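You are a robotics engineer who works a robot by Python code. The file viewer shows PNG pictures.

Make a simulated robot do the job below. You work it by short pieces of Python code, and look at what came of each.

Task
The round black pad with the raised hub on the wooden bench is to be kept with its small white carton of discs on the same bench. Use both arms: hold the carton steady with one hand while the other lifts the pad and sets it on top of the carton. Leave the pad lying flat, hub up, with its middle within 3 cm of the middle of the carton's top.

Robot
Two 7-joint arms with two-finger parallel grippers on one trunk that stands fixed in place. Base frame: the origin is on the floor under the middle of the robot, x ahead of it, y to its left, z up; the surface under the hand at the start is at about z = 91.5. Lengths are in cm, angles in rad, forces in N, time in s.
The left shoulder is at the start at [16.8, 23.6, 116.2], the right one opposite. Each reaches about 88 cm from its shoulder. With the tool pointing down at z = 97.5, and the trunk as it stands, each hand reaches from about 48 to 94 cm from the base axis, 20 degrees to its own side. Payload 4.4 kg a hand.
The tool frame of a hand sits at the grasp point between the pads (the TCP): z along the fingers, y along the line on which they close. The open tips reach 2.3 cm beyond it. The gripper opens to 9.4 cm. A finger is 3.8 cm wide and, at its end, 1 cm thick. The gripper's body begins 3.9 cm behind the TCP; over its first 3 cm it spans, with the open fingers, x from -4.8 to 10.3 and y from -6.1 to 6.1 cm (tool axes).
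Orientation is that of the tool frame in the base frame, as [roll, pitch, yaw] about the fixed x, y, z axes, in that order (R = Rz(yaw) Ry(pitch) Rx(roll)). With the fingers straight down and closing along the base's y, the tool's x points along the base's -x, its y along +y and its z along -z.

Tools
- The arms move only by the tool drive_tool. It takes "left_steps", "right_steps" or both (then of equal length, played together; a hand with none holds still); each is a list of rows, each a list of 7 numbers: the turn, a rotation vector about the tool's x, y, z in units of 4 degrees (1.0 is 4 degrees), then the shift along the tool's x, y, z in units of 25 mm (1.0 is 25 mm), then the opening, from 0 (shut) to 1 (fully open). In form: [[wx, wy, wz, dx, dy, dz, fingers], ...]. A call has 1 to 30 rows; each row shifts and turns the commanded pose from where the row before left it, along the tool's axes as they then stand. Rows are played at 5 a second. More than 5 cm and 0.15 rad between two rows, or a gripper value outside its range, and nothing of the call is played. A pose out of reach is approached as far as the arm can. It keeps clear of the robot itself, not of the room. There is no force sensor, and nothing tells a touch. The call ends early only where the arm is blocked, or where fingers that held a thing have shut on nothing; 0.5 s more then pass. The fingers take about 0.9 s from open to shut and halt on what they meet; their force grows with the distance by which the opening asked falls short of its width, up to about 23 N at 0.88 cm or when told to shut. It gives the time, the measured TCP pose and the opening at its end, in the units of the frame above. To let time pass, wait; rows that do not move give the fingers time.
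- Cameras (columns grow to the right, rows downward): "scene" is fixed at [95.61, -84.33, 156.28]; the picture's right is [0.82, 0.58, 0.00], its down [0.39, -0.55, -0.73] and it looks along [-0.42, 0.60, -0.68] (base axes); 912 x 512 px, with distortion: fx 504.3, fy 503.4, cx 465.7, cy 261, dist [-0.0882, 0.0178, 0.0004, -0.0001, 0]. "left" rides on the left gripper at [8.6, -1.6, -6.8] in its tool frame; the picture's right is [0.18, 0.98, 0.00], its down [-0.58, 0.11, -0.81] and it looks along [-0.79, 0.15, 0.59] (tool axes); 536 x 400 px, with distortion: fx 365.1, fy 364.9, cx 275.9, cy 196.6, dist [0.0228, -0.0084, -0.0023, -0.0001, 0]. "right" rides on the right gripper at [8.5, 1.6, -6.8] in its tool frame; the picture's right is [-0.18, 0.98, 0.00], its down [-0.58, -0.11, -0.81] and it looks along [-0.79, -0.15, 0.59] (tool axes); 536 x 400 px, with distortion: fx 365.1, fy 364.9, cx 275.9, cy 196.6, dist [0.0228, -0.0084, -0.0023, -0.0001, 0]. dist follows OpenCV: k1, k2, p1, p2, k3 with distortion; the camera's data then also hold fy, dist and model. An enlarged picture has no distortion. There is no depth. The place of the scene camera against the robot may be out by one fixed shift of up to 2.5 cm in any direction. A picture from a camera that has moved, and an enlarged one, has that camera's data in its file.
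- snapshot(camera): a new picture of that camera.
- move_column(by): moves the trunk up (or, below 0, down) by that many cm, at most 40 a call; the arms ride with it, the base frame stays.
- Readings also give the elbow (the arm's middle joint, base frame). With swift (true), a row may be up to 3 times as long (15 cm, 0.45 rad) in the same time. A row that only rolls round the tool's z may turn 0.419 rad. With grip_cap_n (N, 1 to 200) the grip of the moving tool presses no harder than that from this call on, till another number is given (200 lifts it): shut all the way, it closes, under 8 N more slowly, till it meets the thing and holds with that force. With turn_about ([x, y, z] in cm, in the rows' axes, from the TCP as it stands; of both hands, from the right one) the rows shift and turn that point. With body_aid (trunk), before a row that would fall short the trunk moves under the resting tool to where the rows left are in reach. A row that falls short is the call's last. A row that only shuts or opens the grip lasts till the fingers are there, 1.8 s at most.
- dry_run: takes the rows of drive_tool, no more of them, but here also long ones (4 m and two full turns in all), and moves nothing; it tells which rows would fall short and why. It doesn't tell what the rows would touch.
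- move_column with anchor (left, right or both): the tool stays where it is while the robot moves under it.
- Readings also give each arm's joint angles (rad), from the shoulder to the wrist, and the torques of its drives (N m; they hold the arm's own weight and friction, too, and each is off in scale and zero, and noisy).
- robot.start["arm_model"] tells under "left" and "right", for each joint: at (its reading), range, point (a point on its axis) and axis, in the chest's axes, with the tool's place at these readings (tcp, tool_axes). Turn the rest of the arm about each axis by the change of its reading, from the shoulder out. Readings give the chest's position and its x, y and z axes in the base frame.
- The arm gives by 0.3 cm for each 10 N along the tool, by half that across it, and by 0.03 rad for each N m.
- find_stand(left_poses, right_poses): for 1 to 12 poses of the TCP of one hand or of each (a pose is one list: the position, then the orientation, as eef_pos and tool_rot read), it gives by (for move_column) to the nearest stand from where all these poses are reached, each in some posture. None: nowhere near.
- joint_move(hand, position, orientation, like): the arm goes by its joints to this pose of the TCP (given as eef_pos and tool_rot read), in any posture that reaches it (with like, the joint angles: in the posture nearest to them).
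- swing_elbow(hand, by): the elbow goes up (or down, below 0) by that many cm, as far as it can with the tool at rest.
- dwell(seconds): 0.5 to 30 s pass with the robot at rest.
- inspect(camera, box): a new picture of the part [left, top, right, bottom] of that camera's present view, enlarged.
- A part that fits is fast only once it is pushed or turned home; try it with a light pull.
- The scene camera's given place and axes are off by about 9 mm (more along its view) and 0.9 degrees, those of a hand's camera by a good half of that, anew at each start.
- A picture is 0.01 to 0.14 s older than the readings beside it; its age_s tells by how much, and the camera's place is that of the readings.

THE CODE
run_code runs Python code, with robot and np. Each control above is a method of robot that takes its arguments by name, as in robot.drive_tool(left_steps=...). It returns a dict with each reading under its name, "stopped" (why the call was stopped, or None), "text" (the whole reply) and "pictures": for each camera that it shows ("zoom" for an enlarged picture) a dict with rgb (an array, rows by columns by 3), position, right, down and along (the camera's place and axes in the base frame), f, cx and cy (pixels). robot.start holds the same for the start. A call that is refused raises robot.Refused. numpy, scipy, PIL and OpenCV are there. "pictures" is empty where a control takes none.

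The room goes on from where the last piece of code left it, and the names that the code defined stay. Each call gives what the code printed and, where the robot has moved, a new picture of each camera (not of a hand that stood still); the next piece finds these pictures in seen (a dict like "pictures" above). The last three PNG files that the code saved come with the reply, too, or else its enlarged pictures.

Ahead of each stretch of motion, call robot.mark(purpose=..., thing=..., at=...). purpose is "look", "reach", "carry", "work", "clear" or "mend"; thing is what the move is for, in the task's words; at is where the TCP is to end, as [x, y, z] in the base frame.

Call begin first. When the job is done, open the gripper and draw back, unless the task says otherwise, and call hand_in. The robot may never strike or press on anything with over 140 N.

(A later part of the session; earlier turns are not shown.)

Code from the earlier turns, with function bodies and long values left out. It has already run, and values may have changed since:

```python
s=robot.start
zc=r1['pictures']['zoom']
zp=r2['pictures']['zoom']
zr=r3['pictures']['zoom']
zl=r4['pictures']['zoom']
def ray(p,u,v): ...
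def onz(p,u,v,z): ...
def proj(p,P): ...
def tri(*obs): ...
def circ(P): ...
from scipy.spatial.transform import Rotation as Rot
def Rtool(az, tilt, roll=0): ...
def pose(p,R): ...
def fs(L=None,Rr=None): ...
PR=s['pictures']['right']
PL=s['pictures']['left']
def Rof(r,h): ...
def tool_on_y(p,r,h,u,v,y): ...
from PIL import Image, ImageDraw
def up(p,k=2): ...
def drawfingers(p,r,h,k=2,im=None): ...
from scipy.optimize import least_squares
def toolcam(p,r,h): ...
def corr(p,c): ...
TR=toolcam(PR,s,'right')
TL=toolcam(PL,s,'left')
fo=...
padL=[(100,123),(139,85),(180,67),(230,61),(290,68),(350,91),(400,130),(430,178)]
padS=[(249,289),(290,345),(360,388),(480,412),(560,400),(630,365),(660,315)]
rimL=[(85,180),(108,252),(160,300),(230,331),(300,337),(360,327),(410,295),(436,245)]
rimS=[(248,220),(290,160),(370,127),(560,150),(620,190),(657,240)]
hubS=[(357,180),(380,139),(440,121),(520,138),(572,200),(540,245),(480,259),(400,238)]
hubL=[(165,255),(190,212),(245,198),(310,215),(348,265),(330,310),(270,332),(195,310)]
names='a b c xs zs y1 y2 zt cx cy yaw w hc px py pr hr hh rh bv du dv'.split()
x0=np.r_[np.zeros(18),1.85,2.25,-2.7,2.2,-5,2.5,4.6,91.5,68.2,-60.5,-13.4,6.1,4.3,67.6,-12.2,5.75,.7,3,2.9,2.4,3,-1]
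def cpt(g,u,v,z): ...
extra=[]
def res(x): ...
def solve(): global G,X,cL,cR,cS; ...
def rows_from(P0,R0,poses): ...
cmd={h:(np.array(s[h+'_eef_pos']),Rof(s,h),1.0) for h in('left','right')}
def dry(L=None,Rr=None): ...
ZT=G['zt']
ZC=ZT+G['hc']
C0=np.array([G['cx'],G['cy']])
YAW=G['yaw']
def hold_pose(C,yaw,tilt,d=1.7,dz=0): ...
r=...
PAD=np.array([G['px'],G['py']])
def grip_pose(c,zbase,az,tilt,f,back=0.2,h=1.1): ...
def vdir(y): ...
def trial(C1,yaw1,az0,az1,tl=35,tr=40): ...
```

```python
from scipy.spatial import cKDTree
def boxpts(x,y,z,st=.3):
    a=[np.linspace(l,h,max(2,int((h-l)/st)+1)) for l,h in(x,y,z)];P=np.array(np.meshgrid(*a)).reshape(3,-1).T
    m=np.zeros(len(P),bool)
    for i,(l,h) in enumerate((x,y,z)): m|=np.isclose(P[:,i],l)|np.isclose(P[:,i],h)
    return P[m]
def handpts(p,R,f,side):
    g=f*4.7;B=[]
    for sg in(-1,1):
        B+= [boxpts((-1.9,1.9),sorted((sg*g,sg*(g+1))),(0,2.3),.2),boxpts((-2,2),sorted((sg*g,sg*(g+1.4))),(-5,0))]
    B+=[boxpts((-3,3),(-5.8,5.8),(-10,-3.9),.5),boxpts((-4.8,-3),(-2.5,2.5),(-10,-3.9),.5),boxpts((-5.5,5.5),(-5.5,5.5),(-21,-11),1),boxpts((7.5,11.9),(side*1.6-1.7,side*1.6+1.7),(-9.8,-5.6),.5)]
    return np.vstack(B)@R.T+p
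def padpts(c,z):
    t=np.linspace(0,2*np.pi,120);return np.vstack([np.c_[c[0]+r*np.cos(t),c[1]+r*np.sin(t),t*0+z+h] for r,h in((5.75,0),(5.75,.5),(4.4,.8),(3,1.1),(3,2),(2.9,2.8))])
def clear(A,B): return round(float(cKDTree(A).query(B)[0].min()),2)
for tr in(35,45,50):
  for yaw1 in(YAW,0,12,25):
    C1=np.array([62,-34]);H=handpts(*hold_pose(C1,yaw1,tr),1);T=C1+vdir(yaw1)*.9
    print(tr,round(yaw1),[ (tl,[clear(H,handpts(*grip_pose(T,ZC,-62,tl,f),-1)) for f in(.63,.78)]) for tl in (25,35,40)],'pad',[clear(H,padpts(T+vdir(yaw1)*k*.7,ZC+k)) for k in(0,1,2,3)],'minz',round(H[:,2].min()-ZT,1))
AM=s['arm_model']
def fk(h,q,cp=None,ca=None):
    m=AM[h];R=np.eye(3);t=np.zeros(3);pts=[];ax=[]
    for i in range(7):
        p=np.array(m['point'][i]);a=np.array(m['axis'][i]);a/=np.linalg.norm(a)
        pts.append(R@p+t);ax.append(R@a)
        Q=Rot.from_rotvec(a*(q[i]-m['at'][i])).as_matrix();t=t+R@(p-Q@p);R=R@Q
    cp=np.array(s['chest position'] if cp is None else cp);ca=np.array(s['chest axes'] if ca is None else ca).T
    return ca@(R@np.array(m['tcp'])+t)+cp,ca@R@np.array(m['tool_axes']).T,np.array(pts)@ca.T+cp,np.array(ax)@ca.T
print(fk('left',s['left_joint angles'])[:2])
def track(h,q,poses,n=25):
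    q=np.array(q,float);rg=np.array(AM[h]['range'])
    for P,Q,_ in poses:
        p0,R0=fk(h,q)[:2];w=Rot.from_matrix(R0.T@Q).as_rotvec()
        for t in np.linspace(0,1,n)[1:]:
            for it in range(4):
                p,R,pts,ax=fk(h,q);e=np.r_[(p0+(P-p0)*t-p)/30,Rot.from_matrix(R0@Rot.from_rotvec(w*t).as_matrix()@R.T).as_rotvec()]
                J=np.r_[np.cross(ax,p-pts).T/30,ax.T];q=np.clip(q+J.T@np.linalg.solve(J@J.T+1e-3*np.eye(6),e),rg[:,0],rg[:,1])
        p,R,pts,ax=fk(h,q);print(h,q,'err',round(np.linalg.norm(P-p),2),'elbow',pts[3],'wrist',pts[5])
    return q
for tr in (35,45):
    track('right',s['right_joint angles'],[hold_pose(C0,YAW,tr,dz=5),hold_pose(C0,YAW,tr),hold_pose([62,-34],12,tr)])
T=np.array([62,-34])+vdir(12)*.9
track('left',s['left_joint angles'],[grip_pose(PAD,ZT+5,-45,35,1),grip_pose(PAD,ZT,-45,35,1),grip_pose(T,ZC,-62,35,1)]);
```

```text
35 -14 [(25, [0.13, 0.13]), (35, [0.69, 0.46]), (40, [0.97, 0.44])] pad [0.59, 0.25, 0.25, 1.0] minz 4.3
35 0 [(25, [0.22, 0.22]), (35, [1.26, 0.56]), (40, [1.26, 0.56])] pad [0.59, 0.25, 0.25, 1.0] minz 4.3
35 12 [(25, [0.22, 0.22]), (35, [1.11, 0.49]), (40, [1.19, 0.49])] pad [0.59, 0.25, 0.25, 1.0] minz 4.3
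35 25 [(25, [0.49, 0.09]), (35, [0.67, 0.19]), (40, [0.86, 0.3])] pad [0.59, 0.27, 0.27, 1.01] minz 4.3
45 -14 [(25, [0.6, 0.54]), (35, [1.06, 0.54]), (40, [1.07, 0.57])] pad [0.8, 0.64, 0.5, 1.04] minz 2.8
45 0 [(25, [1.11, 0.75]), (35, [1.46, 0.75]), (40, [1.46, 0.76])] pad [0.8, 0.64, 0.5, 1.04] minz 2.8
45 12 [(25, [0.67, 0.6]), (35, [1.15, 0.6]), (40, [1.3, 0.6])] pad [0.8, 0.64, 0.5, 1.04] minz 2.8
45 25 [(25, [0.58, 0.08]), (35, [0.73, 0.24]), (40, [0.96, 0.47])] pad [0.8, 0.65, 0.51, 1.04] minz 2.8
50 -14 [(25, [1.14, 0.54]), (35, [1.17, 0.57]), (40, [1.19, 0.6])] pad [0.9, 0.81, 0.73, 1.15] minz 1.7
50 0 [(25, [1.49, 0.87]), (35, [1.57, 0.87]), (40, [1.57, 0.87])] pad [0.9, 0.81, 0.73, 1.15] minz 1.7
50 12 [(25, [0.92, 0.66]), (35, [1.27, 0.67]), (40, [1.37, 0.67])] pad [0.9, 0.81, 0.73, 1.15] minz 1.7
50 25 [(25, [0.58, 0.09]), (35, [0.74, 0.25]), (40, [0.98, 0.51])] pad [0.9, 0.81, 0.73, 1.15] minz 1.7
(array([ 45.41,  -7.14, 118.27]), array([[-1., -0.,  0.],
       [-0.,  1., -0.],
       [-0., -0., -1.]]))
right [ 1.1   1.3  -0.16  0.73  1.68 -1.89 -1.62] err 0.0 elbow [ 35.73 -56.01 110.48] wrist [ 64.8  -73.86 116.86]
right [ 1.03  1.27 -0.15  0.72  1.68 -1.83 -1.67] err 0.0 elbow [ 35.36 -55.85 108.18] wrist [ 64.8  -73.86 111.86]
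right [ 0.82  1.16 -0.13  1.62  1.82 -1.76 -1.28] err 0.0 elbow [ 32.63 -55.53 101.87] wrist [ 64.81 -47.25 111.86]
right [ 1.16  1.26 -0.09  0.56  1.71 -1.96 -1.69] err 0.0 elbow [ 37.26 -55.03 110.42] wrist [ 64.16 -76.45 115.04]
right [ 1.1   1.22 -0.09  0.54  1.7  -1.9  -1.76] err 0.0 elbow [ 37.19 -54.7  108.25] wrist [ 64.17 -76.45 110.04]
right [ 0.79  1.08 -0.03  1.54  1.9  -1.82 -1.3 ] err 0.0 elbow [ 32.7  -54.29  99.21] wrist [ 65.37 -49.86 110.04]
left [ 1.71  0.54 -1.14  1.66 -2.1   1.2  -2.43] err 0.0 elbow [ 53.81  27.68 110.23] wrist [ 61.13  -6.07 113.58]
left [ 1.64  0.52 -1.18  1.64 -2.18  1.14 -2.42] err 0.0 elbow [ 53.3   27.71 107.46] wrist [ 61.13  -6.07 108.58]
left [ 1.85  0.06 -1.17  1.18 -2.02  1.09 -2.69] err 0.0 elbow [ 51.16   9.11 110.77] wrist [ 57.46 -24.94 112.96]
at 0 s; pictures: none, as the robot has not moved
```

```python
for C1 in([64,-36],[64,-38],[64,-40],[64,-42],[64,-45],[67,-36],[67,-38],[67,-40],[60,-40],[60,-43]):
    print(C1,trial(C1,0,-45,-62,tl=36,tr=45)[:330])
for tilt in(60,75,85):
  for y in(-46,-52):
    print(tilt,y,dry([(np.array([60,-25,105]),Rtool(-50,50),1),(np.array([62,y,98.5]),Rtool(-65,tilt),1)])['text'])
```

```text
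[64, -36] every row is in reach
[64, -38] left hand would fall short: row 7, 8 (row 7: the arm would meet the robot's body; short by 2.1 cm and 0.0 rad; the last pose is in reach with the trunk moved by -10.0 cm; with body_aid the robot looks for a place from which the rows are in reach)
[64, -40] left hand would fall short: row 6, 7, 8 (row 6: the arm would meet the robot's body; short by 2.1 cm and 0.035 rad; no clear posture reaches the last pose from here; it does with the tool turned by [-0.227, -0.122, 0.0] rad about the base axes; with body_aid the robot looks for a place from which the rows are in reach)
[64, -42] left hand would fall short: row 6, 7, 8 (row 6: the arm would meet the robot's body; short by 4.1 cm and 0.052 rad; no clear posture reaches the last pose from here; it does with the tool turned by [-0.454, -0.244, 0.0] rad about the base axes; with body_aid the robot looks for a place from which the rows are in reach)
[64, -45] left hand would fall short: row 6, 7, 8 (row 6: the arm would meet the robot's body; short by 5.9 cm and 0.07 rad; no clear posture reaches the last pose from here; with body_aid the robot looks for a place from which the rows are in reach)
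[67, -36] every row is in reach
[67, -38] left hand would fall short: row 7, 8 (row 7: the arm would meet the robot's body; short by 3.2 cm and 0.0 rad; the last pose is in reach with the trunk moved by -15.0 cm; with body_aid the robot looks for a place from which the rows are in reach)
[67, -40] left hand would fall short: row 6, 7, 8 (row 6: the arm would meet the robot's body; short by 2.8 cm and 0.035 rad; no clear posture reaches the last pose from here; it does with the tool turned by [-0.454, -0.244, 0.0] rad about the base axes; with body_aid the robot looks for a place from which the rows are in reach)
[60, -40] left hand would fall short: row 7, 8 (row 7: the arm would meet the robot's body; short by 3.1 cm and 0.0 rad; the last pose is in reach with the trunk moved by -15.0 cm; with body_aid the robot looks for a place from which the rows are in reach)
[60, -43] left hand would fall short: row 6, 7, 8 (row 6: the arm would meet the robot's body; short by 4.4 cm and 0.052 rad; no clear posture reaches the last pose from here; it does with the tool turned by [-0.454, -0.244, 0.0] rad about the base axes; with body_aid the robot looks for a place from which the rows are in reach)
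60 -46 left hand would fall short: row 2 (row 2: the arm would meet the robot's body; short by 6.5 cm and 0.105 rad; no clear posture reaches the last pose from here; with body_aid the robot looks for a place from which the rows are in reach)
60 -52 left hand would fall short: row 2 (row 2: the arm would meet the robot's body; short by 13.7 cm and 0.157 rad; no clear posture reaches the last pose from here; with body_aid the robot looks for a place from which the rows are in reach)
75 -46 left hand would fall short: row 2 (row 2: the arm would meet the robot's body; short by 3.7 cm and 0.087 rad; no clear posture reaches the last pose from here; with body_aid the robot looks for a place from which the rows are in reach)
75 -52 left hand would fall short: row 2 (row 2: the arm would meet the robot's body; short by 11.3 cm and 0.209 rad; no clear posture reaches the last pose from here; with body_aid the robot looks for a place from which the rows are in reach)
85 -46 left hand would fall short: row 2 (row 2: joint 5 at its end (1 is at the shoulder); short by 6.5 cm and 0.209 rad; no clear posture reaches the last pose from here; with body_aid the robot looks for a place from which the rows are in reach)
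85 -52 left hand would fall short: row 2 (row 2: the arm would meet the robot's body; short by 9.9 cm and 0.244 rad; no clear posture reaches the last pose from here; with body_aid the robot looks for a place from which the rows are in reach)
at 0 s; pictures: scene
```

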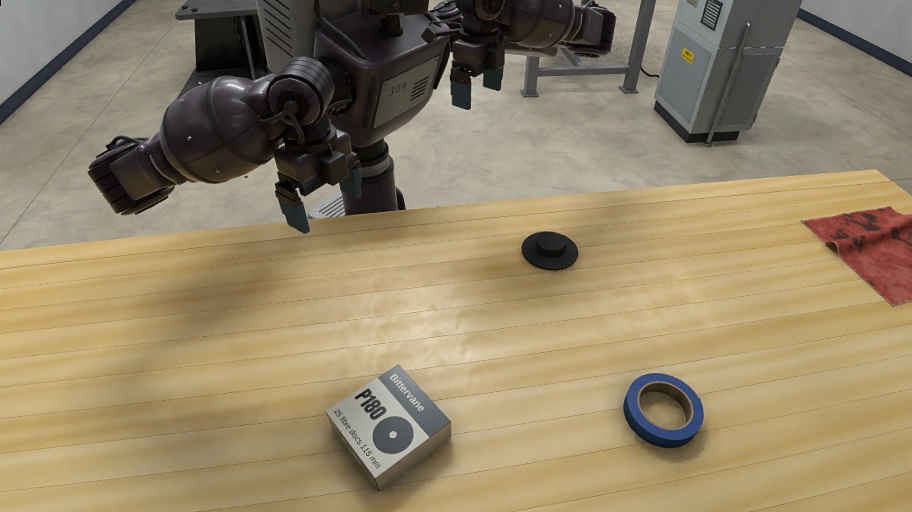

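```python
from math import comb
def path(start,end,via=(),n=None,vmax=4.2,wmax=.125,nmin=3,rot_end=1.0):
    p0,R0,f0=start;p1,R1,f1=end;cp=[np.array(p0)]+[np.array(v,float) for v in via]+[np.array(p1)];m=len(cp)-1
    ts=np.linspace(0,1,400);B=sum(comb(m,i)*np.outer(ts**i*(1-ts)**(m-i),cp[i]) for i in range(m+1))
    L=np.r_[0,np.cumsum(np.linalg.norm(np.diff(B,axis=0),axis=1))]+ts*1e-9
    w=Rot.from_matrix(R0.T@R1).as_rotvec()
    n=n or max(nmin,int(np.ceil(np.pi/2*max(L[-1]/vmax,np.linalg.norm(w)/wmax/rot_end))))
    out=[]
    for k in range(1,n+1):
        a=(1-np.cos(np.pi*k/n))/2;b=(1-np.cos(np.pi*min(1,k/n/rot_end)))/2
        out.append((np.array([np.interp(a*L[-1],L,B[:,j]) for j in range(3)]),R0@Rot.from_rotvec(w*b).as_matrix(),f0+(f1-f0)*a))
    return out
def go(L=None,Rr=None,**kw):
    global last
    if L: kw['left_steps']=rows_from(*cmd['left'][:2],L)
    if Rr: kw['right_steps']=rows_from(*cmd['right'][:2],Rr)
    r=robot.drive_tool(**kw);last=r
    if L: cmd['left']=L[-1]
    if Rr: cmd['right']=Rr[-1]
    rep(r);return r
def rep(r):
    print('stopped',r['stopped'],'t',r['time_s'],'chest',r['chest position'])
    for h in('left','right'):
        print(h,r[h+'_eef_pos'],'err',np.array(r[h+'_eef_pos'])-cmd[h][0],'rot(deg)',np.degrees(Rot.from_matrix(Rof(r,h)@cmd[h][1].T).as_rotvec()),'gap',r[h+'_finger_gap'],'elbow',r[h+'_elbow'],'\n   q',r[h+'_joint angles'],'tau',r[h+'_joint torques'])
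pre=hold_pose(C0,YAW,45,d=1.7-4,dz=2.5)
P=path(cmd['right'],pre);print(len(P),dry(Rr=P)['text'],[round(handpts(*x,1)[:,2].min(),1) for x in P[-8:]])
robot.mark(purpose='reach',thing='carton',at=[float(v) for v in hold_pose(C0,YAW,45)[0]])
ra=go(Rr=P)
```

```text
20 right hand would fall short: row 19 (row 19: the arm is stretched; short by 0.6 cm and 0.017 rad; the last pose is in reach with the trunk moved by -5.0 cm; with body_aid the robot looks for a place from which the rows are in reach) [np.float64(101.5), np.float64(100.6), np.float64(99.9), np.float64(98.8), np.float64(97.9), np.float64(97.2), np.float64(96.8), np.float64(96.6)]
stopped None t 4.3 chest [12.08, -0.03, 114.81]
left [45.36, -7.1, 118.15] err [-0.01  0.   -0.02] rot(deg) [0. 0. 0.] gap 9.39 elbow [53.96, 24.25, 121.84] 
   q [2.007, 0.529, -0.89, 1.951, -1.285, 1.908, -1.211] tau [16.32, 5.16, 6.09, -2.73, -0.14, 0.42, 0.32]
right [65.48, -68.74, 101.44] err [-0.45  0.47  0.35] rot(deg) [-0.69  1.06 -1.81] gap 9.42 elbow [39.59, -53.15, 113.55] 
   q [1.337, 1.262, -0.349, 0.23, 1.707, -1.957, -1.915] tau [15.48, 19.41, 3.63, 4.05, 0.49, -0.02, -0.11]
at 4 s; pictures: scene, right
```

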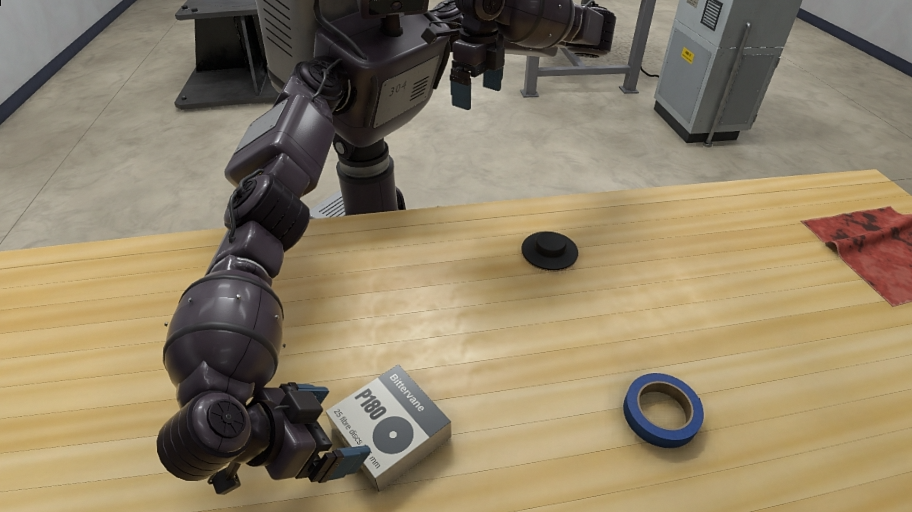

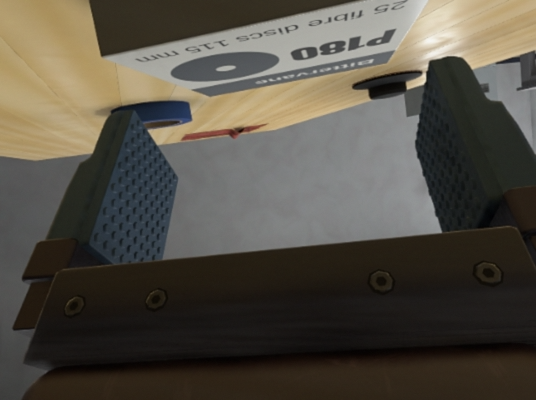

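```python
print(ra['text'])
print(robot.dry_run(right_steps=[[0,0,0,0,0,0,1]])['text'])
print(robot.dry_run(right_steps=[[0,0,0,0,-1,0,1]])['text'])
za=robot.inspect(camera='right',box=[80,0,260,130])['pictures']['zoom']
zb=robot.inspect(camera='right',box=[270,0,450,130])['pictures']['zoom']
def drawcarton(p,c,k=2):
    im=up(p,k);d=ImageDraw.Draw(im);q=corr(p,c);w=G['w'];h=G['hc']
    for P in[(w,-w,h),(w,w,h),(-w,w,h),(-w,-w,h),(G['du'],G['dv'],h),(w,G['bv'],h),(-w,G['bv'],h)]:
        u=(proj(q,cpt(G,*P))+.5)*k;d.ellipse([*(u-3),*(u+3)],outline=(255,0,0));print(np.array(P),u)
    return im
drawcarton(za,cR).save('a.png');drawcarton(zb,cR).save('b.png')
```

```text
time_s: 4.3
left_eef_pos: [45.36, -7.1, 118.15]
left_tool_rot: [-3.141, 0.0, 3.14]
left_finger_gap: 9.39
left_joint angles: [2.007, 0.529, -0.89, 1.951, -1.285, 1.908, -1.211]
left_joint torques: [16.32, 5.16, 6.09, -2.73, -0.14, 0.42, 0.32]
left_elbow: [53.96, 24.25, 121.84]
right_eef_pos: [65.48, -68.74, 101.44]
right_tool_rot: [3.121, 0.769, -1.856]
right_finger_gap: 9.42
right_joint angles: [1.337, 1.262, -0.349, 0.23, 1.707, -1.957, -1.915]
right_joint torques: [15.48, 19.41, 3.63, 4.05, 0.49, -0.02, -0.11]
right_elbow: [39.59, -53.15, 113.55]
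right hand out of reach, approached as far as the arm can: row 19 (row 19: the arm is stretched; short by 0.6 cm and 0.017 rad)
right joints allow a turn about the tool's z of: [4.887, -1.047]
trunk travel left (down, up): [-15.5, 23.3]
chest position: [12.08, -0.03, 114.81]
chest axes: [[0.9374, 0.0001, -0.3483], [-0.0001, 1.0, 0.0], [0.3483, 0.0001, 0.9374]]
every row is in reach
right hand would fall short: row 1 (row 1: the arm is stretched; short by 2.4 cm and 0.0 rad; the last pose is in reach with the trunk moved by -5.0 cm; with body_aid the robot looks for a place from which the rows are in reach)
[ 6.19 -6.19  4.37] [ 90.64 330.39]
[6.19 6.19 4.37] [752.75 572.31]
[-6.19  6.19  4.37] [1819.44  375.79]
[-6.19 -6.19  4.37] [2122.22 -111.03]
[ 2.76 -1.    4.37] [842.73 395.16]
[6.19 2.47 4.37] [628.68 526.98]
[-6.19  2.47  4.37] [1872.49  290.49]
[ 6.19 -6.19  4.37] [-1038.69   330.95]
[6.19 6.19 4.37] [-377.49  572.54]
[-6.19  6.19  4.37] [687.74 376.29]
[-6.19 -6.19  4.37] [ 990.11 -109.87]
[ 2.76 -1.    4.37] [-287.63  395.63]
[6.19 2.47 4.37] [-501.38  527.27]
[-6.19  2.47  4.37] [740.72 291.1 ]
at 4 s; pictures: scene, a.png, b.png
```

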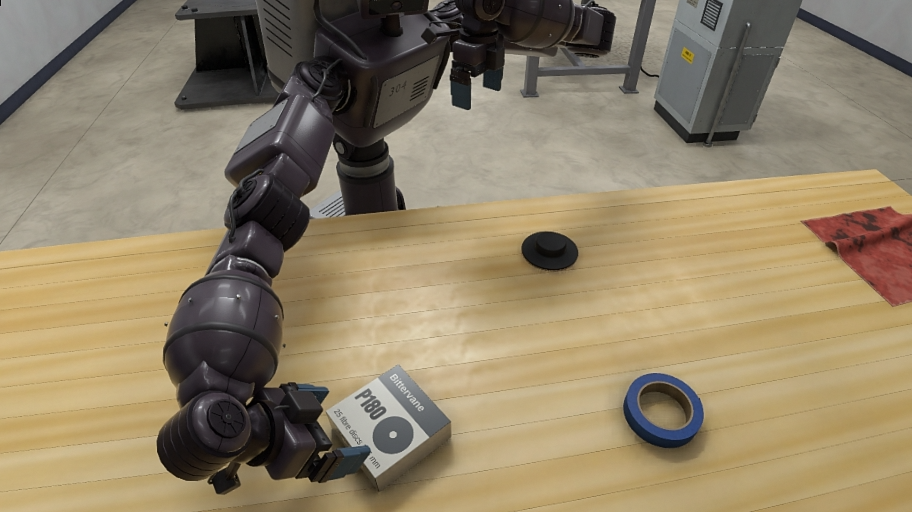

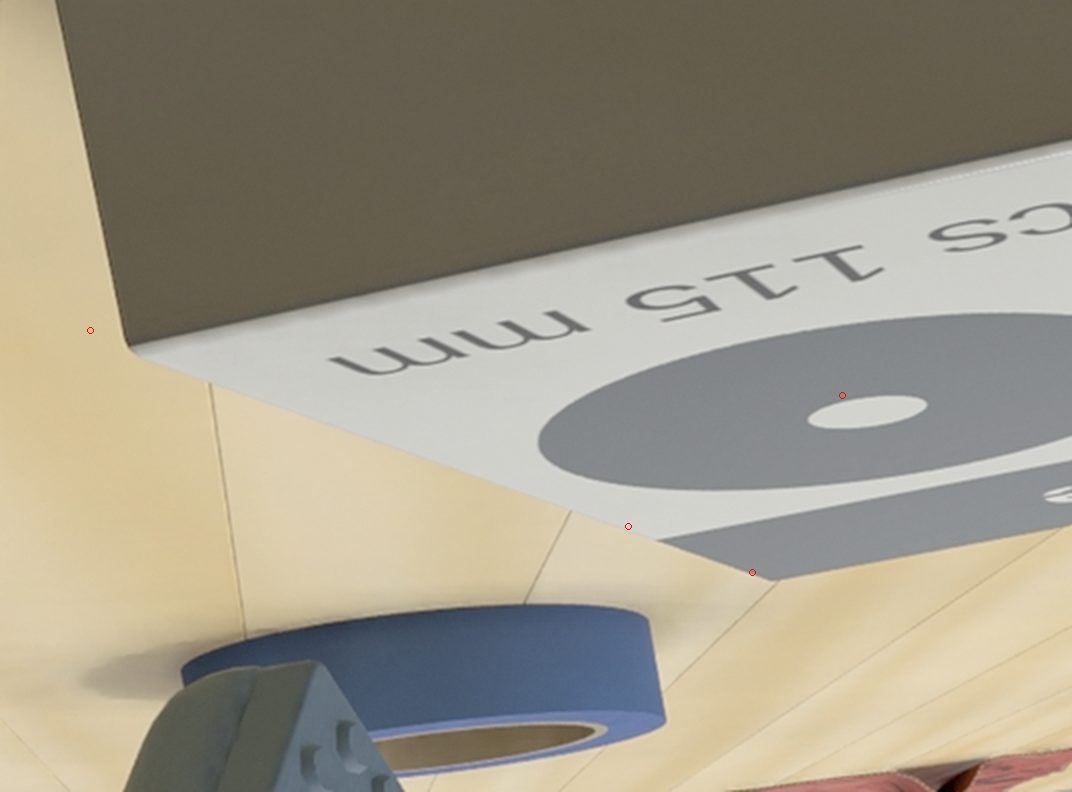

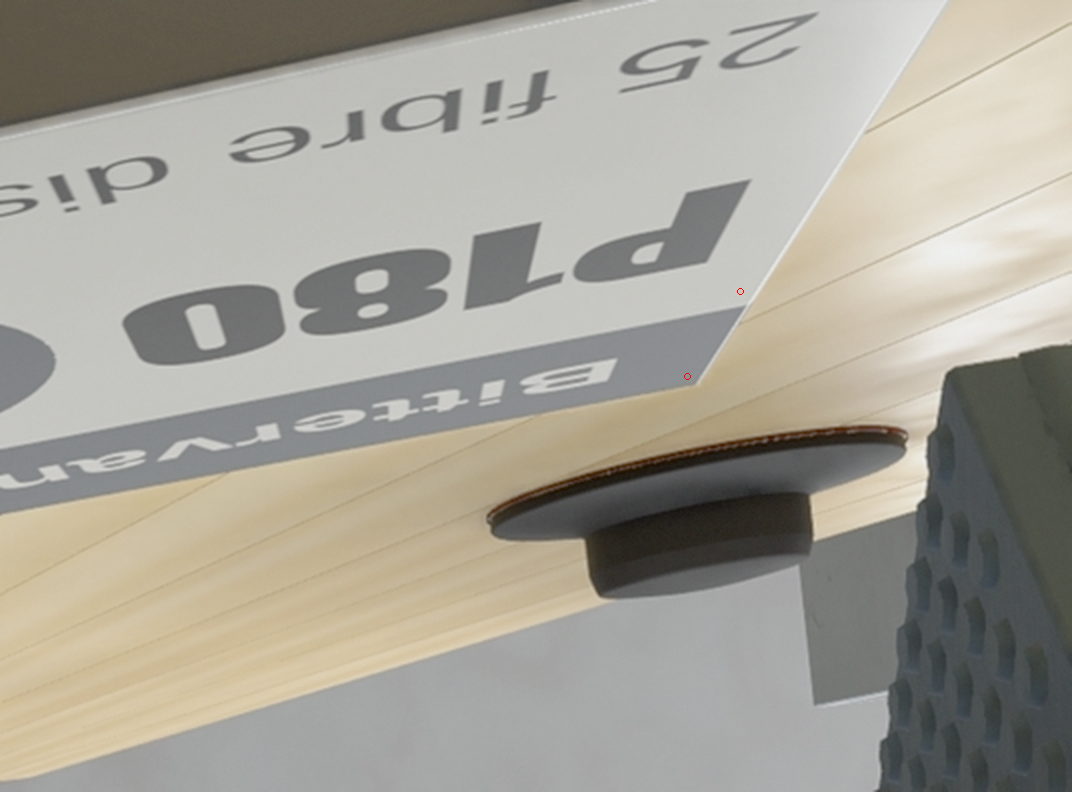

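```python
def ex1(cR,cL,cS,g):
    e=[];w,h=g['w'],g['hc']
    for p,obs in((za,[((w,-w,h),(130,353)),((w,w,h),(777,582)),((g['du'],g['dv'],h),(867.5,411.5)),((w,g['bv'],h),(657,541))]),(zb,[((-w,w,h),(699,385)),((-w,g['bv'],h),(750,305))])):
        q=corr(p,cR)
        for P,uv in obs: e+=list((proj(q,cpt(g,*P))-(np.array(uv)/2-.5))/1.5)
    e+=list((proj(corr(zb,cR),[g['px'],g['py'],g['zt']+g['hh']])-(np.array([703,575])/2-.5))/2.5)
    return e
extra.append(ex1);solve()
zz=robot.inspect(camera='right',box=[345,55,431,110])['pictures']['zoom'];im=up(zz);d=ImageDraw.Draw(im)
q=corr(zz,cR);c=np.array([G['px'],G['py'],G['zt']]);n=np.cross(c-q['position'],[0,0,1]);n/=np.linalg.norm(n)
for r_,h in((5.72,0),(5.72,.5),(3,1),(3,2),(2.88,2.8)):
    for sg in(-1,1):
        u=(proj(q,c+sg*n*r_+[0,0,h])+.5)*2;d.ellipse([*(u-3),*(u+3)],outline=(255,0,0))
im.save('a.png')
```

```text
chi2 99.4836896865227 150 [-0.27  0.12 -0.53  0.24  0.14  0.32] [-0.35 -0.1   0.52  0.43 -0.4   0.07] [ 1.24 -1.22 -1.2  -0.2   0.18 -0.69]
{'a': (1.83, 0.02), 'b': (2.25, 0.05), 'c': (-2.82, 0.06), 'xs': (2.5, 0.06), 'zs': (-4.68, 0.06), 'y1': (2.12, 0.02), 'y2': (3.85, 0.03), 'zt': (91.44, 0.07), 'cx': (67.88, 0.02), 'cy': (-60.6, 0.05), 'yaw': (-13.47, 0.17), 'w': (6.14, 0.01), 'hc': (4.41, 0.05), 'px': (67.43, 0.1), 'py': (-12.71, 0.09), 'pr': (5.7, 0.02), 'hr': (0.43, 0.07), 'hh': (2.73, 0.05), 'rh': (2.86, 0.03), 'bv': (2.48, 0.03), 'du': (2.73, 0.03), 'dv': (-1.0, 0.04)}
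at 4 s; pictures: a.png
```

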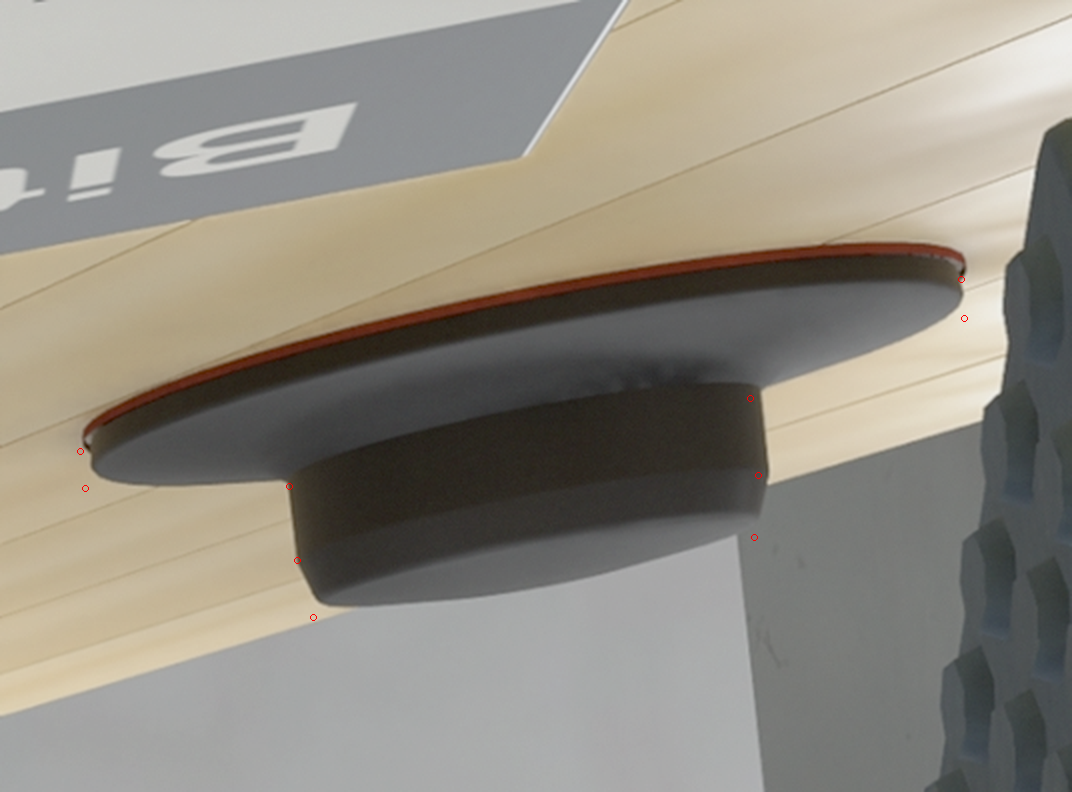

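```python
ZT=G['zt'];ZC=ZT+G['hc'];C0=np.array([G['cx'],G['cy']]);YAW=G['yaw'];PAD=np.array([G['px'],G['py']])
cmd['right']=(np.array(ra['right_eef_pos']),Rof(ra,'right'),1.0)
e=hold_pose(C0,YAW,45,d=1.65,dz=.3)
P=path(cmd['right'],e,via=[e[0]+[0,0,1.8]],n=6);t=dry(Rr=P)['text'];print(t)
if t.startswith('every'): rb=go(Rr=P)
```

```text
every row is in reach
stopped None t 5.9 chest [12.08, -0.04, 114.81]
left [45.36, -7.1, 118.19] err [-0.01  0.    0.02] rot(deg) [0. 0. 0.] gap 9.39 elbow [53.96, 24.25, 121.84] 
   q [2.007, 0.529, -0.888, 1.951, -1.285, 1.908, -1.21] tau [15.5, 5.99, 5.92, -2.72, -0.25, 0.39, 0.27]
right [66.76, -65.17, 99.08] err [-0.01  0.07  0.04] rot(deg) [-0.05 -0.1  -0.06] gap 9.42 elbow [36.39, -55.17, 108.83] 
   q [1.096, 1.26, -0.218, 0.562, 1.831, -1.869, -1.752] tau [14.94, 22.15, 6.33, 3.34, 0.68, 0.1, -0.28]
at 6 s; pictures: scene, right
```

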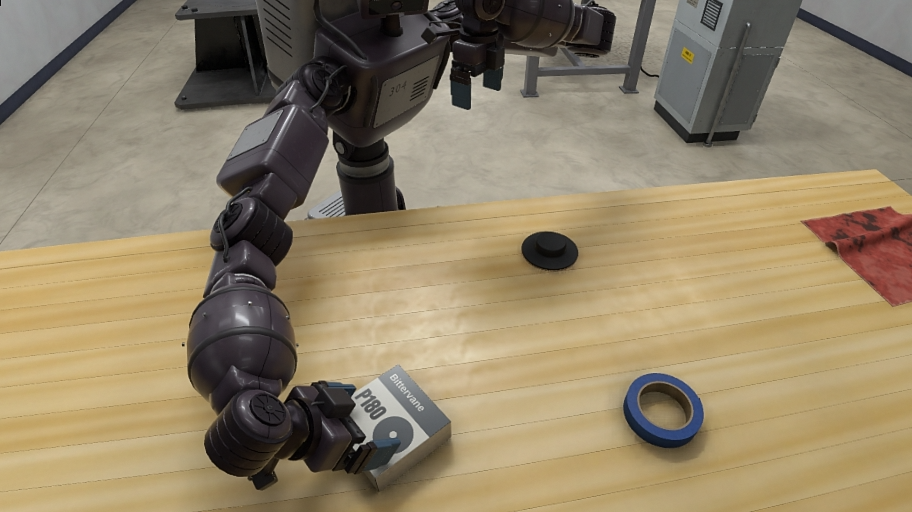

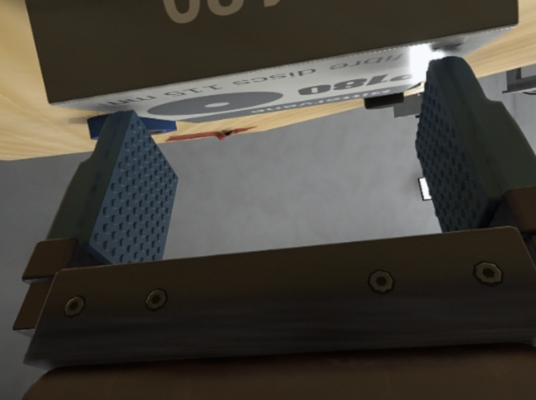

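```python
def force(r,r0,h='right'):
    p,R,pts,ax=fk(h,r[h+'_joint angles'],r['chest position'],r['chest axes']);k=p+R@np.array([1.85,0,2.25])
    J=np.cross(ax,k-pts)/100;dt=np.array(r[h+'_joint torques'])-np.array(r0[h+'_joint torques']);W=1/np.array([1,1,.7,.7,.15,.15,.15])
    print('dtau',dt,'Jz',J[:,2]);return -np.linalg.lstsq(J*W[:,None],dt*W,rcond=None)[0]
e=hold_pose(C0,YAW,45,d=1.65,dz=-.35)
robot.mark(purpose='work',thing='carton',at=[float(v) for v in e[0]])
rc=go(Rr=path(cmd['right'],e,n=3));print(force(rc,rb))
```

```text
stopped None t 6.6 chest [11.99, -0.07, 114.81]
left [45.36, -7.15, 118.12] err [-0.01 -0.05 -0.05] rot(deg) [0. 0. 0.] gap 9.39 elbow [54.05, 24.39, 121.94] 
   q [2.005, 0.529, -0.89, 1.951, -1.286, 1.908, -1.211] tau [15.4, 5.05, 5.86, -2.93, -0.33, 0.35, 0.25]
right [66.81, -65.19, 98.96] err [0.04 0.05 0.57] rot(deg) [-0.   -0.15  0.08] gap 9.32 elbow [36.82, -54.93, 108.96] 
   q [1.101, 1.255, -0.222, 0.55, 1.826, -1.871, -1.759] tau [11.4, 17.97, 4.01, 1.58, -0.58, 0.06, -0.48]
dtau [-3.54 -4.18 -2.32 -1.76 -1.26 -0.04 -0.2 ] Jz [ 0.46  0.43  0.24  0.15  0.11 -0.02  0.  ]
[1.28 0.25 9.59]
at 7 s; pictures: scene
```

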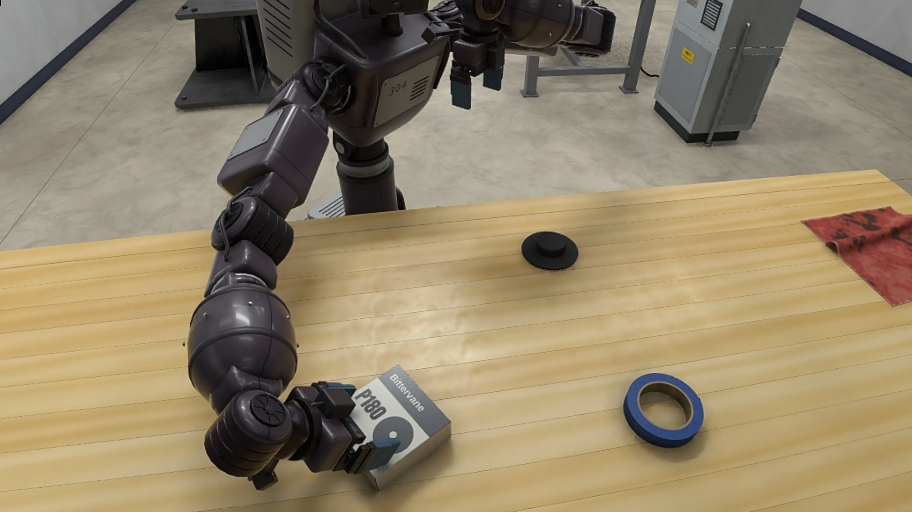

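```python
print(rc['text'][-500:])
p0=robot.snapshot(camera='right')['pictures']['right']
C1=np.array([65,-33.5]);YAW1=3
def hp(a,dz=-.4): return hold_pose(C0+(C1-C0)*a,YAW+(YAW1-YAW)*a,45,d=1.65,dz=dz)
print(dry(Rr=[hp(1)])['text'])
robot.mark(purpose='work',thing='carton',at=[float(v) for v in hp(1)[0]])
rd=go(Rr=path(cmd['right'],hp(.15),n=5));print(force(rd,rb))
up(p0,1).save('before.png')
```

```text
pos: [66.81, -65.19, 98.96]
right_tool_rot: [-3.138, 0.786, -1.802]
right_finger_gap: 9.32
right_joint angles: [1.101, 1.255, -0.222, 0.55, 1.826, -1.871, -1.759]
right_joint torques: [11.4, 17.97, 4.01, 1.58, -0.58, 0.06, -0.48]
right_elbow: [36.82, -54.93, 108.96]
right joints allow a turn about the tool's z of: [4.712, -1.222]
trunk travel left (down, up): [-15.5, 23.3]
chest position: [11.99, -0.07, 114.81]
chest axes: [[0.9379, -0.0002, -0.347], [0.0, 1.0, -0.0005], [0.347, 0.0005, 0.9379]]
every row is in reach
stopped None t 8.0 chest [12.03, -0.1, 114.74]
left [45.36, -7.2, 118.12] err [-0.01 -0.1  -0.05] rot(deg) [0. 0. 0.] gap 9.39 elbow [53.8, 24.28, 122.24] 
   q [2.009, 0.529, -0.888, 1.951, -1.285, 1.908, -1.21] tau [16.15, 4.9, 6.04, -2.84, -0.18, 0.45, 0.34]
right [66.41, -61.11, 98.95] err [-0.13  0.11  0.61] rot(deg) [-0.36  0.09  0.12] gap 9.35 elbow [33.55, -56.78, 107.48] 
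   q [0.937, 1.288, -0.173, 0.84, 1.939, -1.799, -1.62] tau [11.4, 19.39, 6.12, 2.82, 0.33, -0.01, -0.27]
dtau [-3.54 -2.76 -0.21 -0.52 -0.35 -0.11  0.01] Jz [ 0.46  0.42  0.31  0.12  0.11 -0.01 -0.  ]
[ 0.6  -0.99  4.42]
at 8 s; pictures: scene, right, before.png
```

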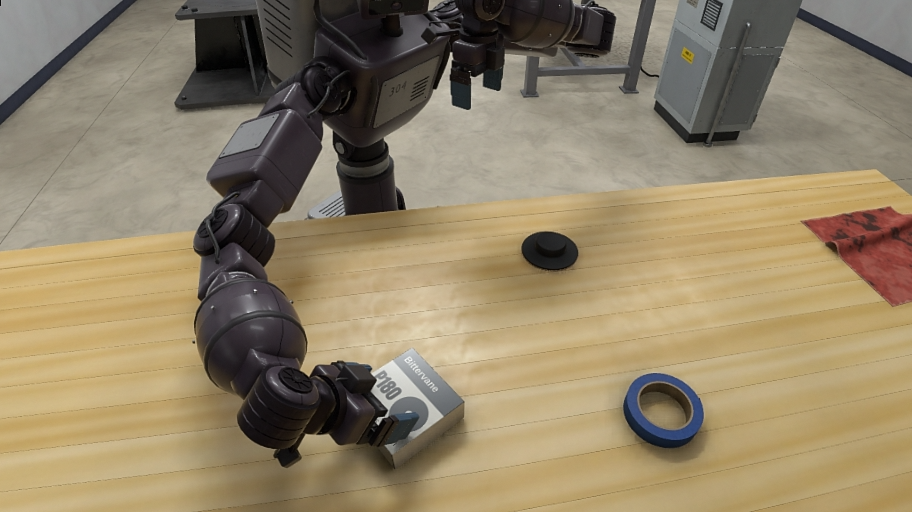

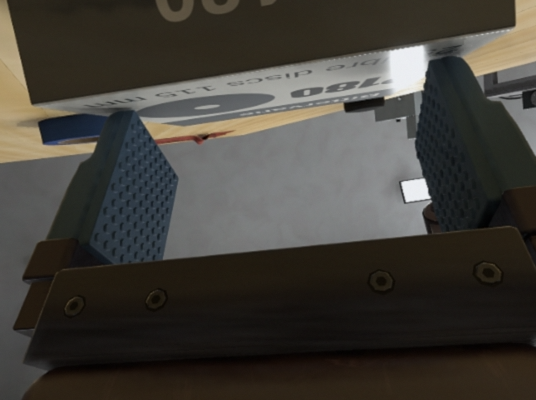

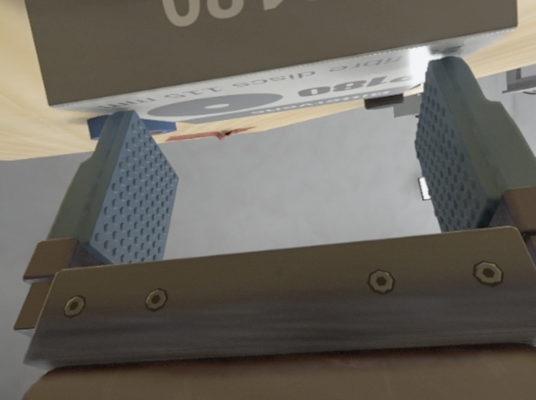

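```python
def fitcarton(obs,init=None):
    def f(x):
        g=dict(G);g['cx'],g['cy'],g['yaw']=x[:3];g['zt']=G['zt']+x[3];e=[x[3]/.1]
        for p,c,P,uv in obs: e+=list(proj(corr(p,c),cpt(g,*P))-uv)
        return e
    o=least_squares(f,list(init if init is not None else [*C0,YAW])+[0]);return o.x,np.round(o.fun,1)
def fingers_on(r,x):
    R=Rof(r,'right');p=np.array(r['right_eef_pos']);a=np.radians(x[2]);M=np.array([[np.cos(a),np.sin(a),0],[-np.sin(a),np.cos(a),0],[0,0,1]])
    return [M@(p+R@np.array([1.85,sg*r['right_finger_gap']/2,2.25])-[x[0],x[1],ZC+x[3]]) for sg in(-1,1)]
w,h=G['w'],G['hc']
for p,r,uvs in((p0,rc,[(49,104),(517,24),(216,105)]),(seen['right'],rd,[(31,103),(515,25),(204,106)])):
    x,f=fitcarton([(p,cR,P,uv) for P,uv in zip([(w,-w,h),(-w,-w,h),(G['du'],G['dv'],h)],uvs)]);print(x,f,fingers_on(r,x))
z1=robot.inspect(camera='right',box=[20,70,160,160])['pictures']['zoom'];z2=robot.inspect(camera='right',box=[396,10,536,100])['pictures']['zoom']
up(z1).save('a.png');up(z2).save('b.png')
```

```text
[ 67.95 -60.69 -13.    -0.07] [-0.7 -0.4  0.3 -0.   0.6  0.7 -1.2] [array([ 4.57, -4.39,  0.3 ]), array([-4.75, -4.33,  0.28])]
[ 67.62 -57.01 -14.22  -0.07] [-0.7 -0.9 -0.2 -0.2  0.9  1.7 -1. ] [array([ 4.49, -3.74,  0.27]), array([-4.85, -4.28,  0.27])]
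at 8 s; pictures: a.png, b.png
```

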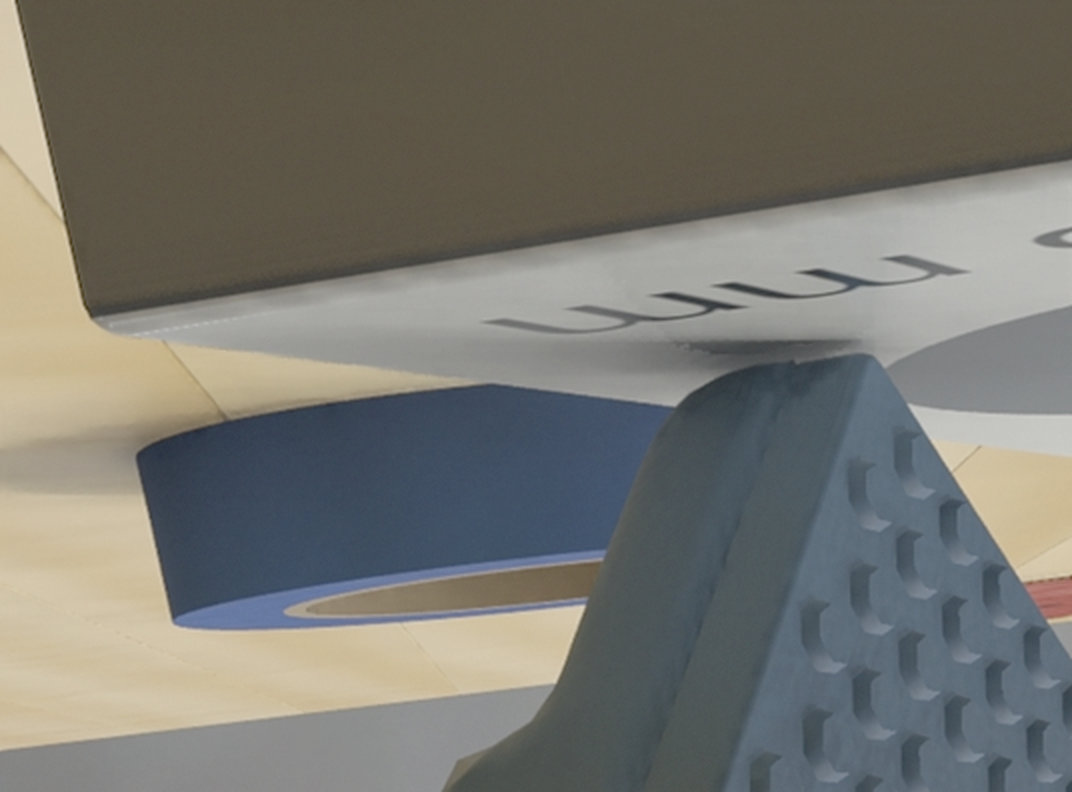

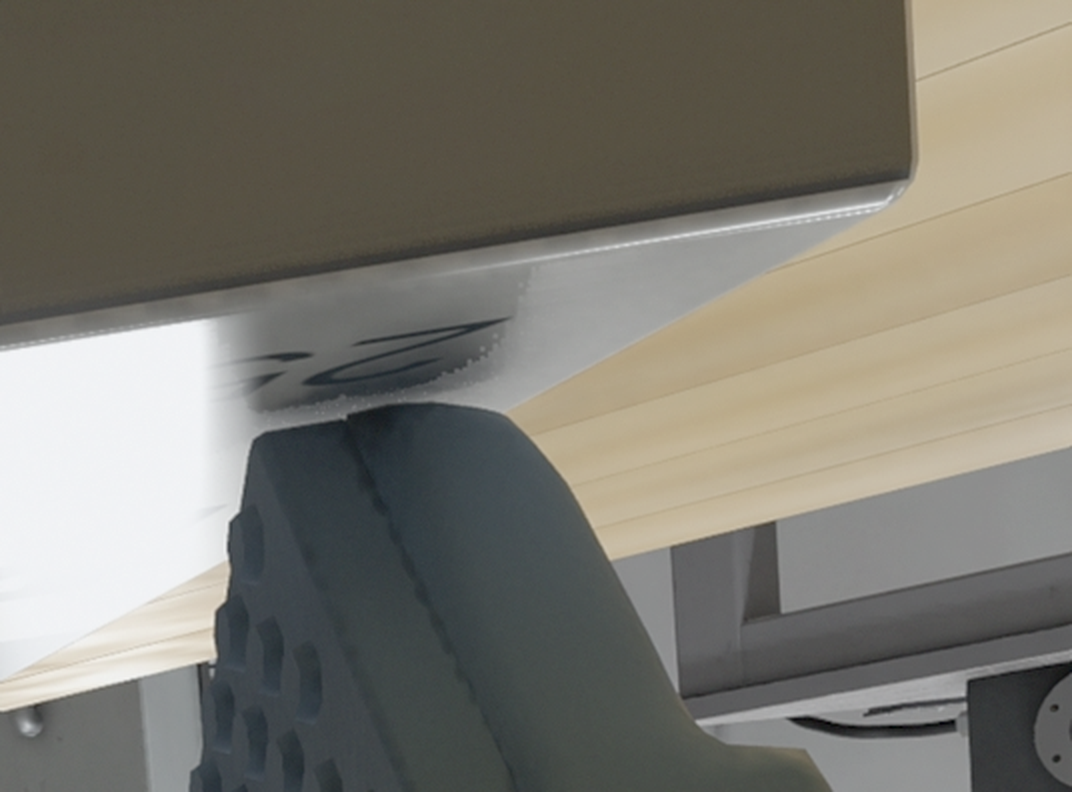

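```python
def wrench(r,r0,yaw,h='right'):
    p,R,pts,ax=fk(h,r[h+'_joint angles'],r['chest position'],r['chest axes']);k=p+R@np.array([1.85,0,2.25])
    J=np.cross(ax,k-pts)/100;u=np.array([np.cos(np.radians(yaw)),np.sin(np.radians(yaw)),0])
    Jf=np.cross(ax,k+5*u-pts)[:,2]/100;Jn=np.cross(ax,k-5*u-pts)[:,2]/100
    A=np.c_[J[:,:2],Jf,Jn];dt=np.array(r[h+'_joint torques'])-np.array(r0[h+'_joint torques']);W=1/np.array([.7,.7,.4,.4,.1,.08,.08])
    print(A.T);return -np.linalg.lstsq(A*W[:,None],dt*W,rcond=None)[0]
print('Fx,Fy,Nfar,Nnear',wrench(rc,rb,YAW))
```

```text
[[ 0.31 -0.21  0.08  0.13  0.07  0.17 -0.02]
 [ 0.17 -0.46 -0.01  0.22  0.12 -0.07  0.  ]
 [ 0.5   0.45  0.28  0.17  0.13  0.01 -0.04]
 [ 0.41  0.41  0.2   0.12  0.09 -0.06  0.04]]
Fx,Fy,Nfar,Nnear [ 2.63 -0.07  1.9   8.09]
at 8 s; pictures: none, as the robot has not moved
```

```python
def hp(a,dz=-.8,roll=.7):
    yaw=YAW+(YAW1-YAW)*a;p,R,f=hold_pose(C0+(C1-C0)*a,yaw,45,d=1.65,dz=dz);k=p+R@np.array([1.85,0,2.25])
    R=Rot.from_rotvec(np.r_[vdir(yaw),0]*np.radians(roll)).as_matrix()@R
    return k-R@np.array([1.85,0,2.25]),R,f
P=[hp(.152)]+path(hp(.152),hp(.42),n=7)
re_=go(Rr=P)
```

```text
stopped None t 9.9 chest [11.88, 0.01, 114.77]
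left [45.31, -7.17, 118.12] err [-0.06 -0.07 -0.05] rot(deg) [0. 0. 0.] gap 9.39 elbow [54.1, 24.31, 122.12] 
   q [2.009, 0.529, -0.888, 1.951, -1.285, 1.908, -1.21] tau [16.17, 4.82, 6.48, -2.87, -0.11, 0.49, 0.39]
right [66.08, -54.32, 98.78] err [-0.08 -0.36  0.84] rot(deg) [-0.33 -0.69 -0.13] gap 9.36 elbow [31.52, -57.34, 105.48] 
   q [0.829, 1.271, -0.117, 1.121, 1.977, -1.728, -1.478] tau [7.32, 13.22, 2.16, 3.06, -0.39, -0.3, -0.21]
at 10 s; pictures: scene, right
```

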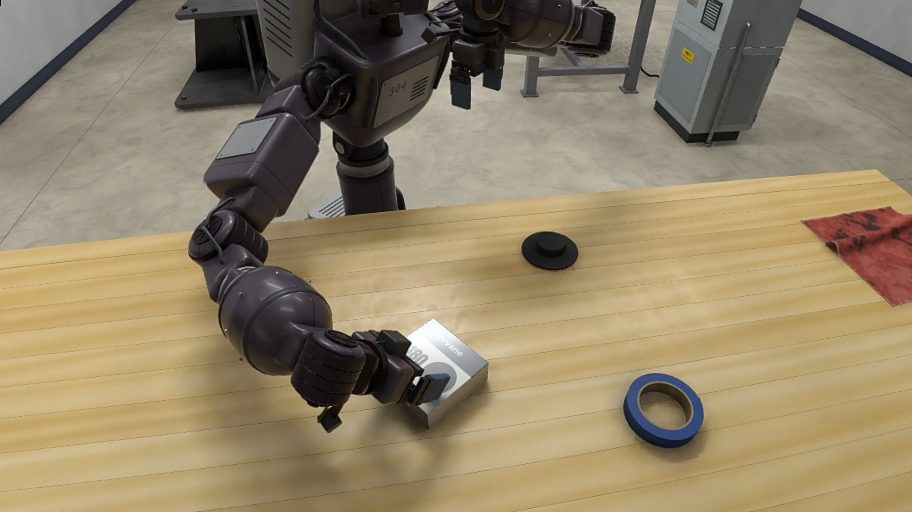

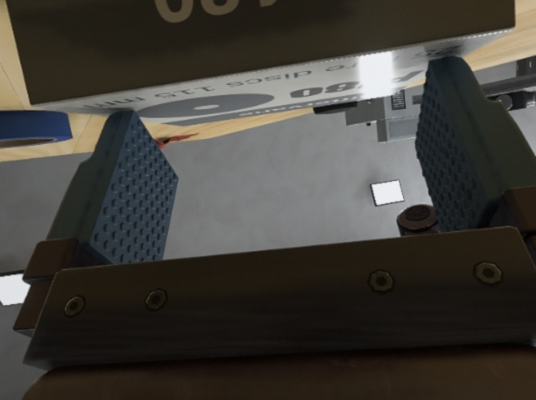

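```python
track('right',rc['right_joint angles'],[hp(.15,.2),hp(.42,.1),hp(.7,.1),hp(1,.1)])
track('right',re_['right_joint angles'],[hp(.7,.1),hp(1,.1)])
z=robot.inspect(camera='scene',box=[160,170,380,380])['pictures']['zoom'];im=up(z,1);d=ImageDraw.Draw(im);q=corr(z,cS)
E=np.array(re_['right_elbow']);u=proj(q,E);rr=6*q['f']/((E-q['position'])@q['along']);d.ellipse([*(u-rr),*(u+rr)],outline=(255,0,0));im.save('a.png')
```

```text
right [ 0.95  1.27 -0.15  0.82  1.91 -1.82 -1.61] err 0.0 elbow [ 33.93 -56.44 107.11] wrist [ 64.53 -72.49 110.4 ]
right [ 0.83  1.26 -0.1   1.13  1.97 -1.74 -1.46] err 0.0 elbow [ 31.67 -57.13 105.21] wrist [ 64.99 -65.35 110.3 ]
right [ 0.8   1.23 -0.11  1.35  1.98 -1.68 -1.34] err 0.0 elbow [ 31.43 -56.8  103.74] wrist [ 65.49 -57.85 110.3 ]
right [ 0.83  1.17 -0.16  1.52  1.96 -1.63 -1.22] err 0.0 elbow [ 32.79 -55.57 102.21] wrist [ 66.02 -49.69 110.3 ]
right [ 0.8   1.24 -0.12  1.35  1.99 -1.67 -1.34] err 0.0 elbow [ 31.37 -56.92 104.02] wrist [ 65.49 -57.85 110.3 ]
right [ 0.83  1.18 -0.18  1.52  1.97 -1.62 -1.23] err 0.0 elbow [ 32.75 -55.71 102.51] wrist [ 66.02 -49.69 110.3 ]
at 10 s; pictures: a.png
```

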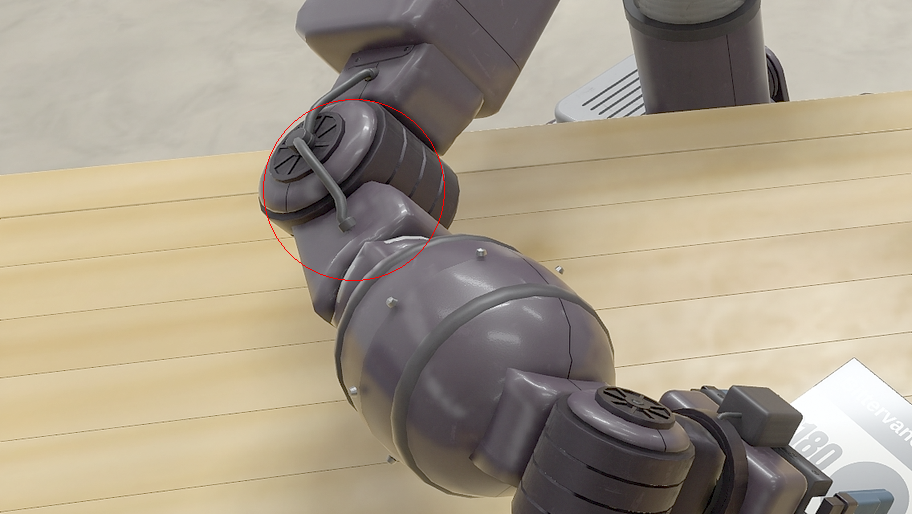

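```python
P=path(cmd['right'],hp(1),n=13);t=dry(Rr=P)['text'];print(t)
if t.startswith('every'):
    rf=go(Rr=P)
    pre=grip_pose(PAD,ZT,-48,35,1.0,back=3.0,h=3.6)
    P=path(cmd['left'],pre);t=dry(L=P)['text'];print(len(P),t,[round(handpts(*x,-1)[:,2].min(),1) for x in P[-4:]])
    if t.startswith('every') and rf['stopped'] is None:
        robot.mark(purpose='reach',thing='pad',at=[float(v) for v in grip_pose(PAD,ZT,-48,35,1)[0]])
        rg=go(L=P)
```

```text
every row is in reach
stopped None t 12.8 chest [11.88, -0.03, 114.77]
left [45.32, -7.13, 118.28] err [-0.05 -0.03  0.11] rot(deg) [-0.   -0.06 -0.  ] gap 9.39 elbow [54.12, 24.29, 121.72] 
   q [2.009, 0.529, -0.888, 1.951, -1.285, 1.908, -1.21] tau [15.86, 5.29, 6.12, -3.18, -0.21, 0.39, 0.3]
right [65.07, -38.59, 98.89] err [-0.22 -0.33  0.95] rot(deg) [-0.16 -0.73  0.12] gap 9.39 elbow [32.35, -55.93, 102.46] 
   q [0.826, 1.185, -0.168, 1.524, 1.967, -1.616, -1.244] tau [7.9, 11.46, 2.36, 3.02, -0.27, -0.08, -0.28]
13 every row is in reach [np.float64(97.4), np.float64(96.1), np.float64(95.2), np.float64(95.0)]
stopped None t 16.5 chest [11.99, 0.02, 114.8]
left [65.41, -10.53, 98.0] err [-0.16  0.11  0.06] rot(deg) [ 0.35 -0.23  0.29] gap 9.39 elbow [53.53, 30.6, 112.81] 
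   q [1.756, 0.635, -1.293, 1.761, -2.07, 1.077, -2.367] tau [18.52, 5.08, 7.56, -0.53, -0.66, 0.08, 0.23]
right [65.07, -38.56, 98.88] err [-0.22 -0.3   0.94] rot(deg) [-0.16 -0.73  0.12] gap 9.4 elbow [32.35, -55.93, 102.46] 
   q [0.824, 1.183, -0.169, 1.522, 1.965, -1.616, -1.244] tau [7.21, 11.57, 2.97, 2.76, -0.44, -0.02, -0.23]
at 16 s; pictures: scene, right, left
```

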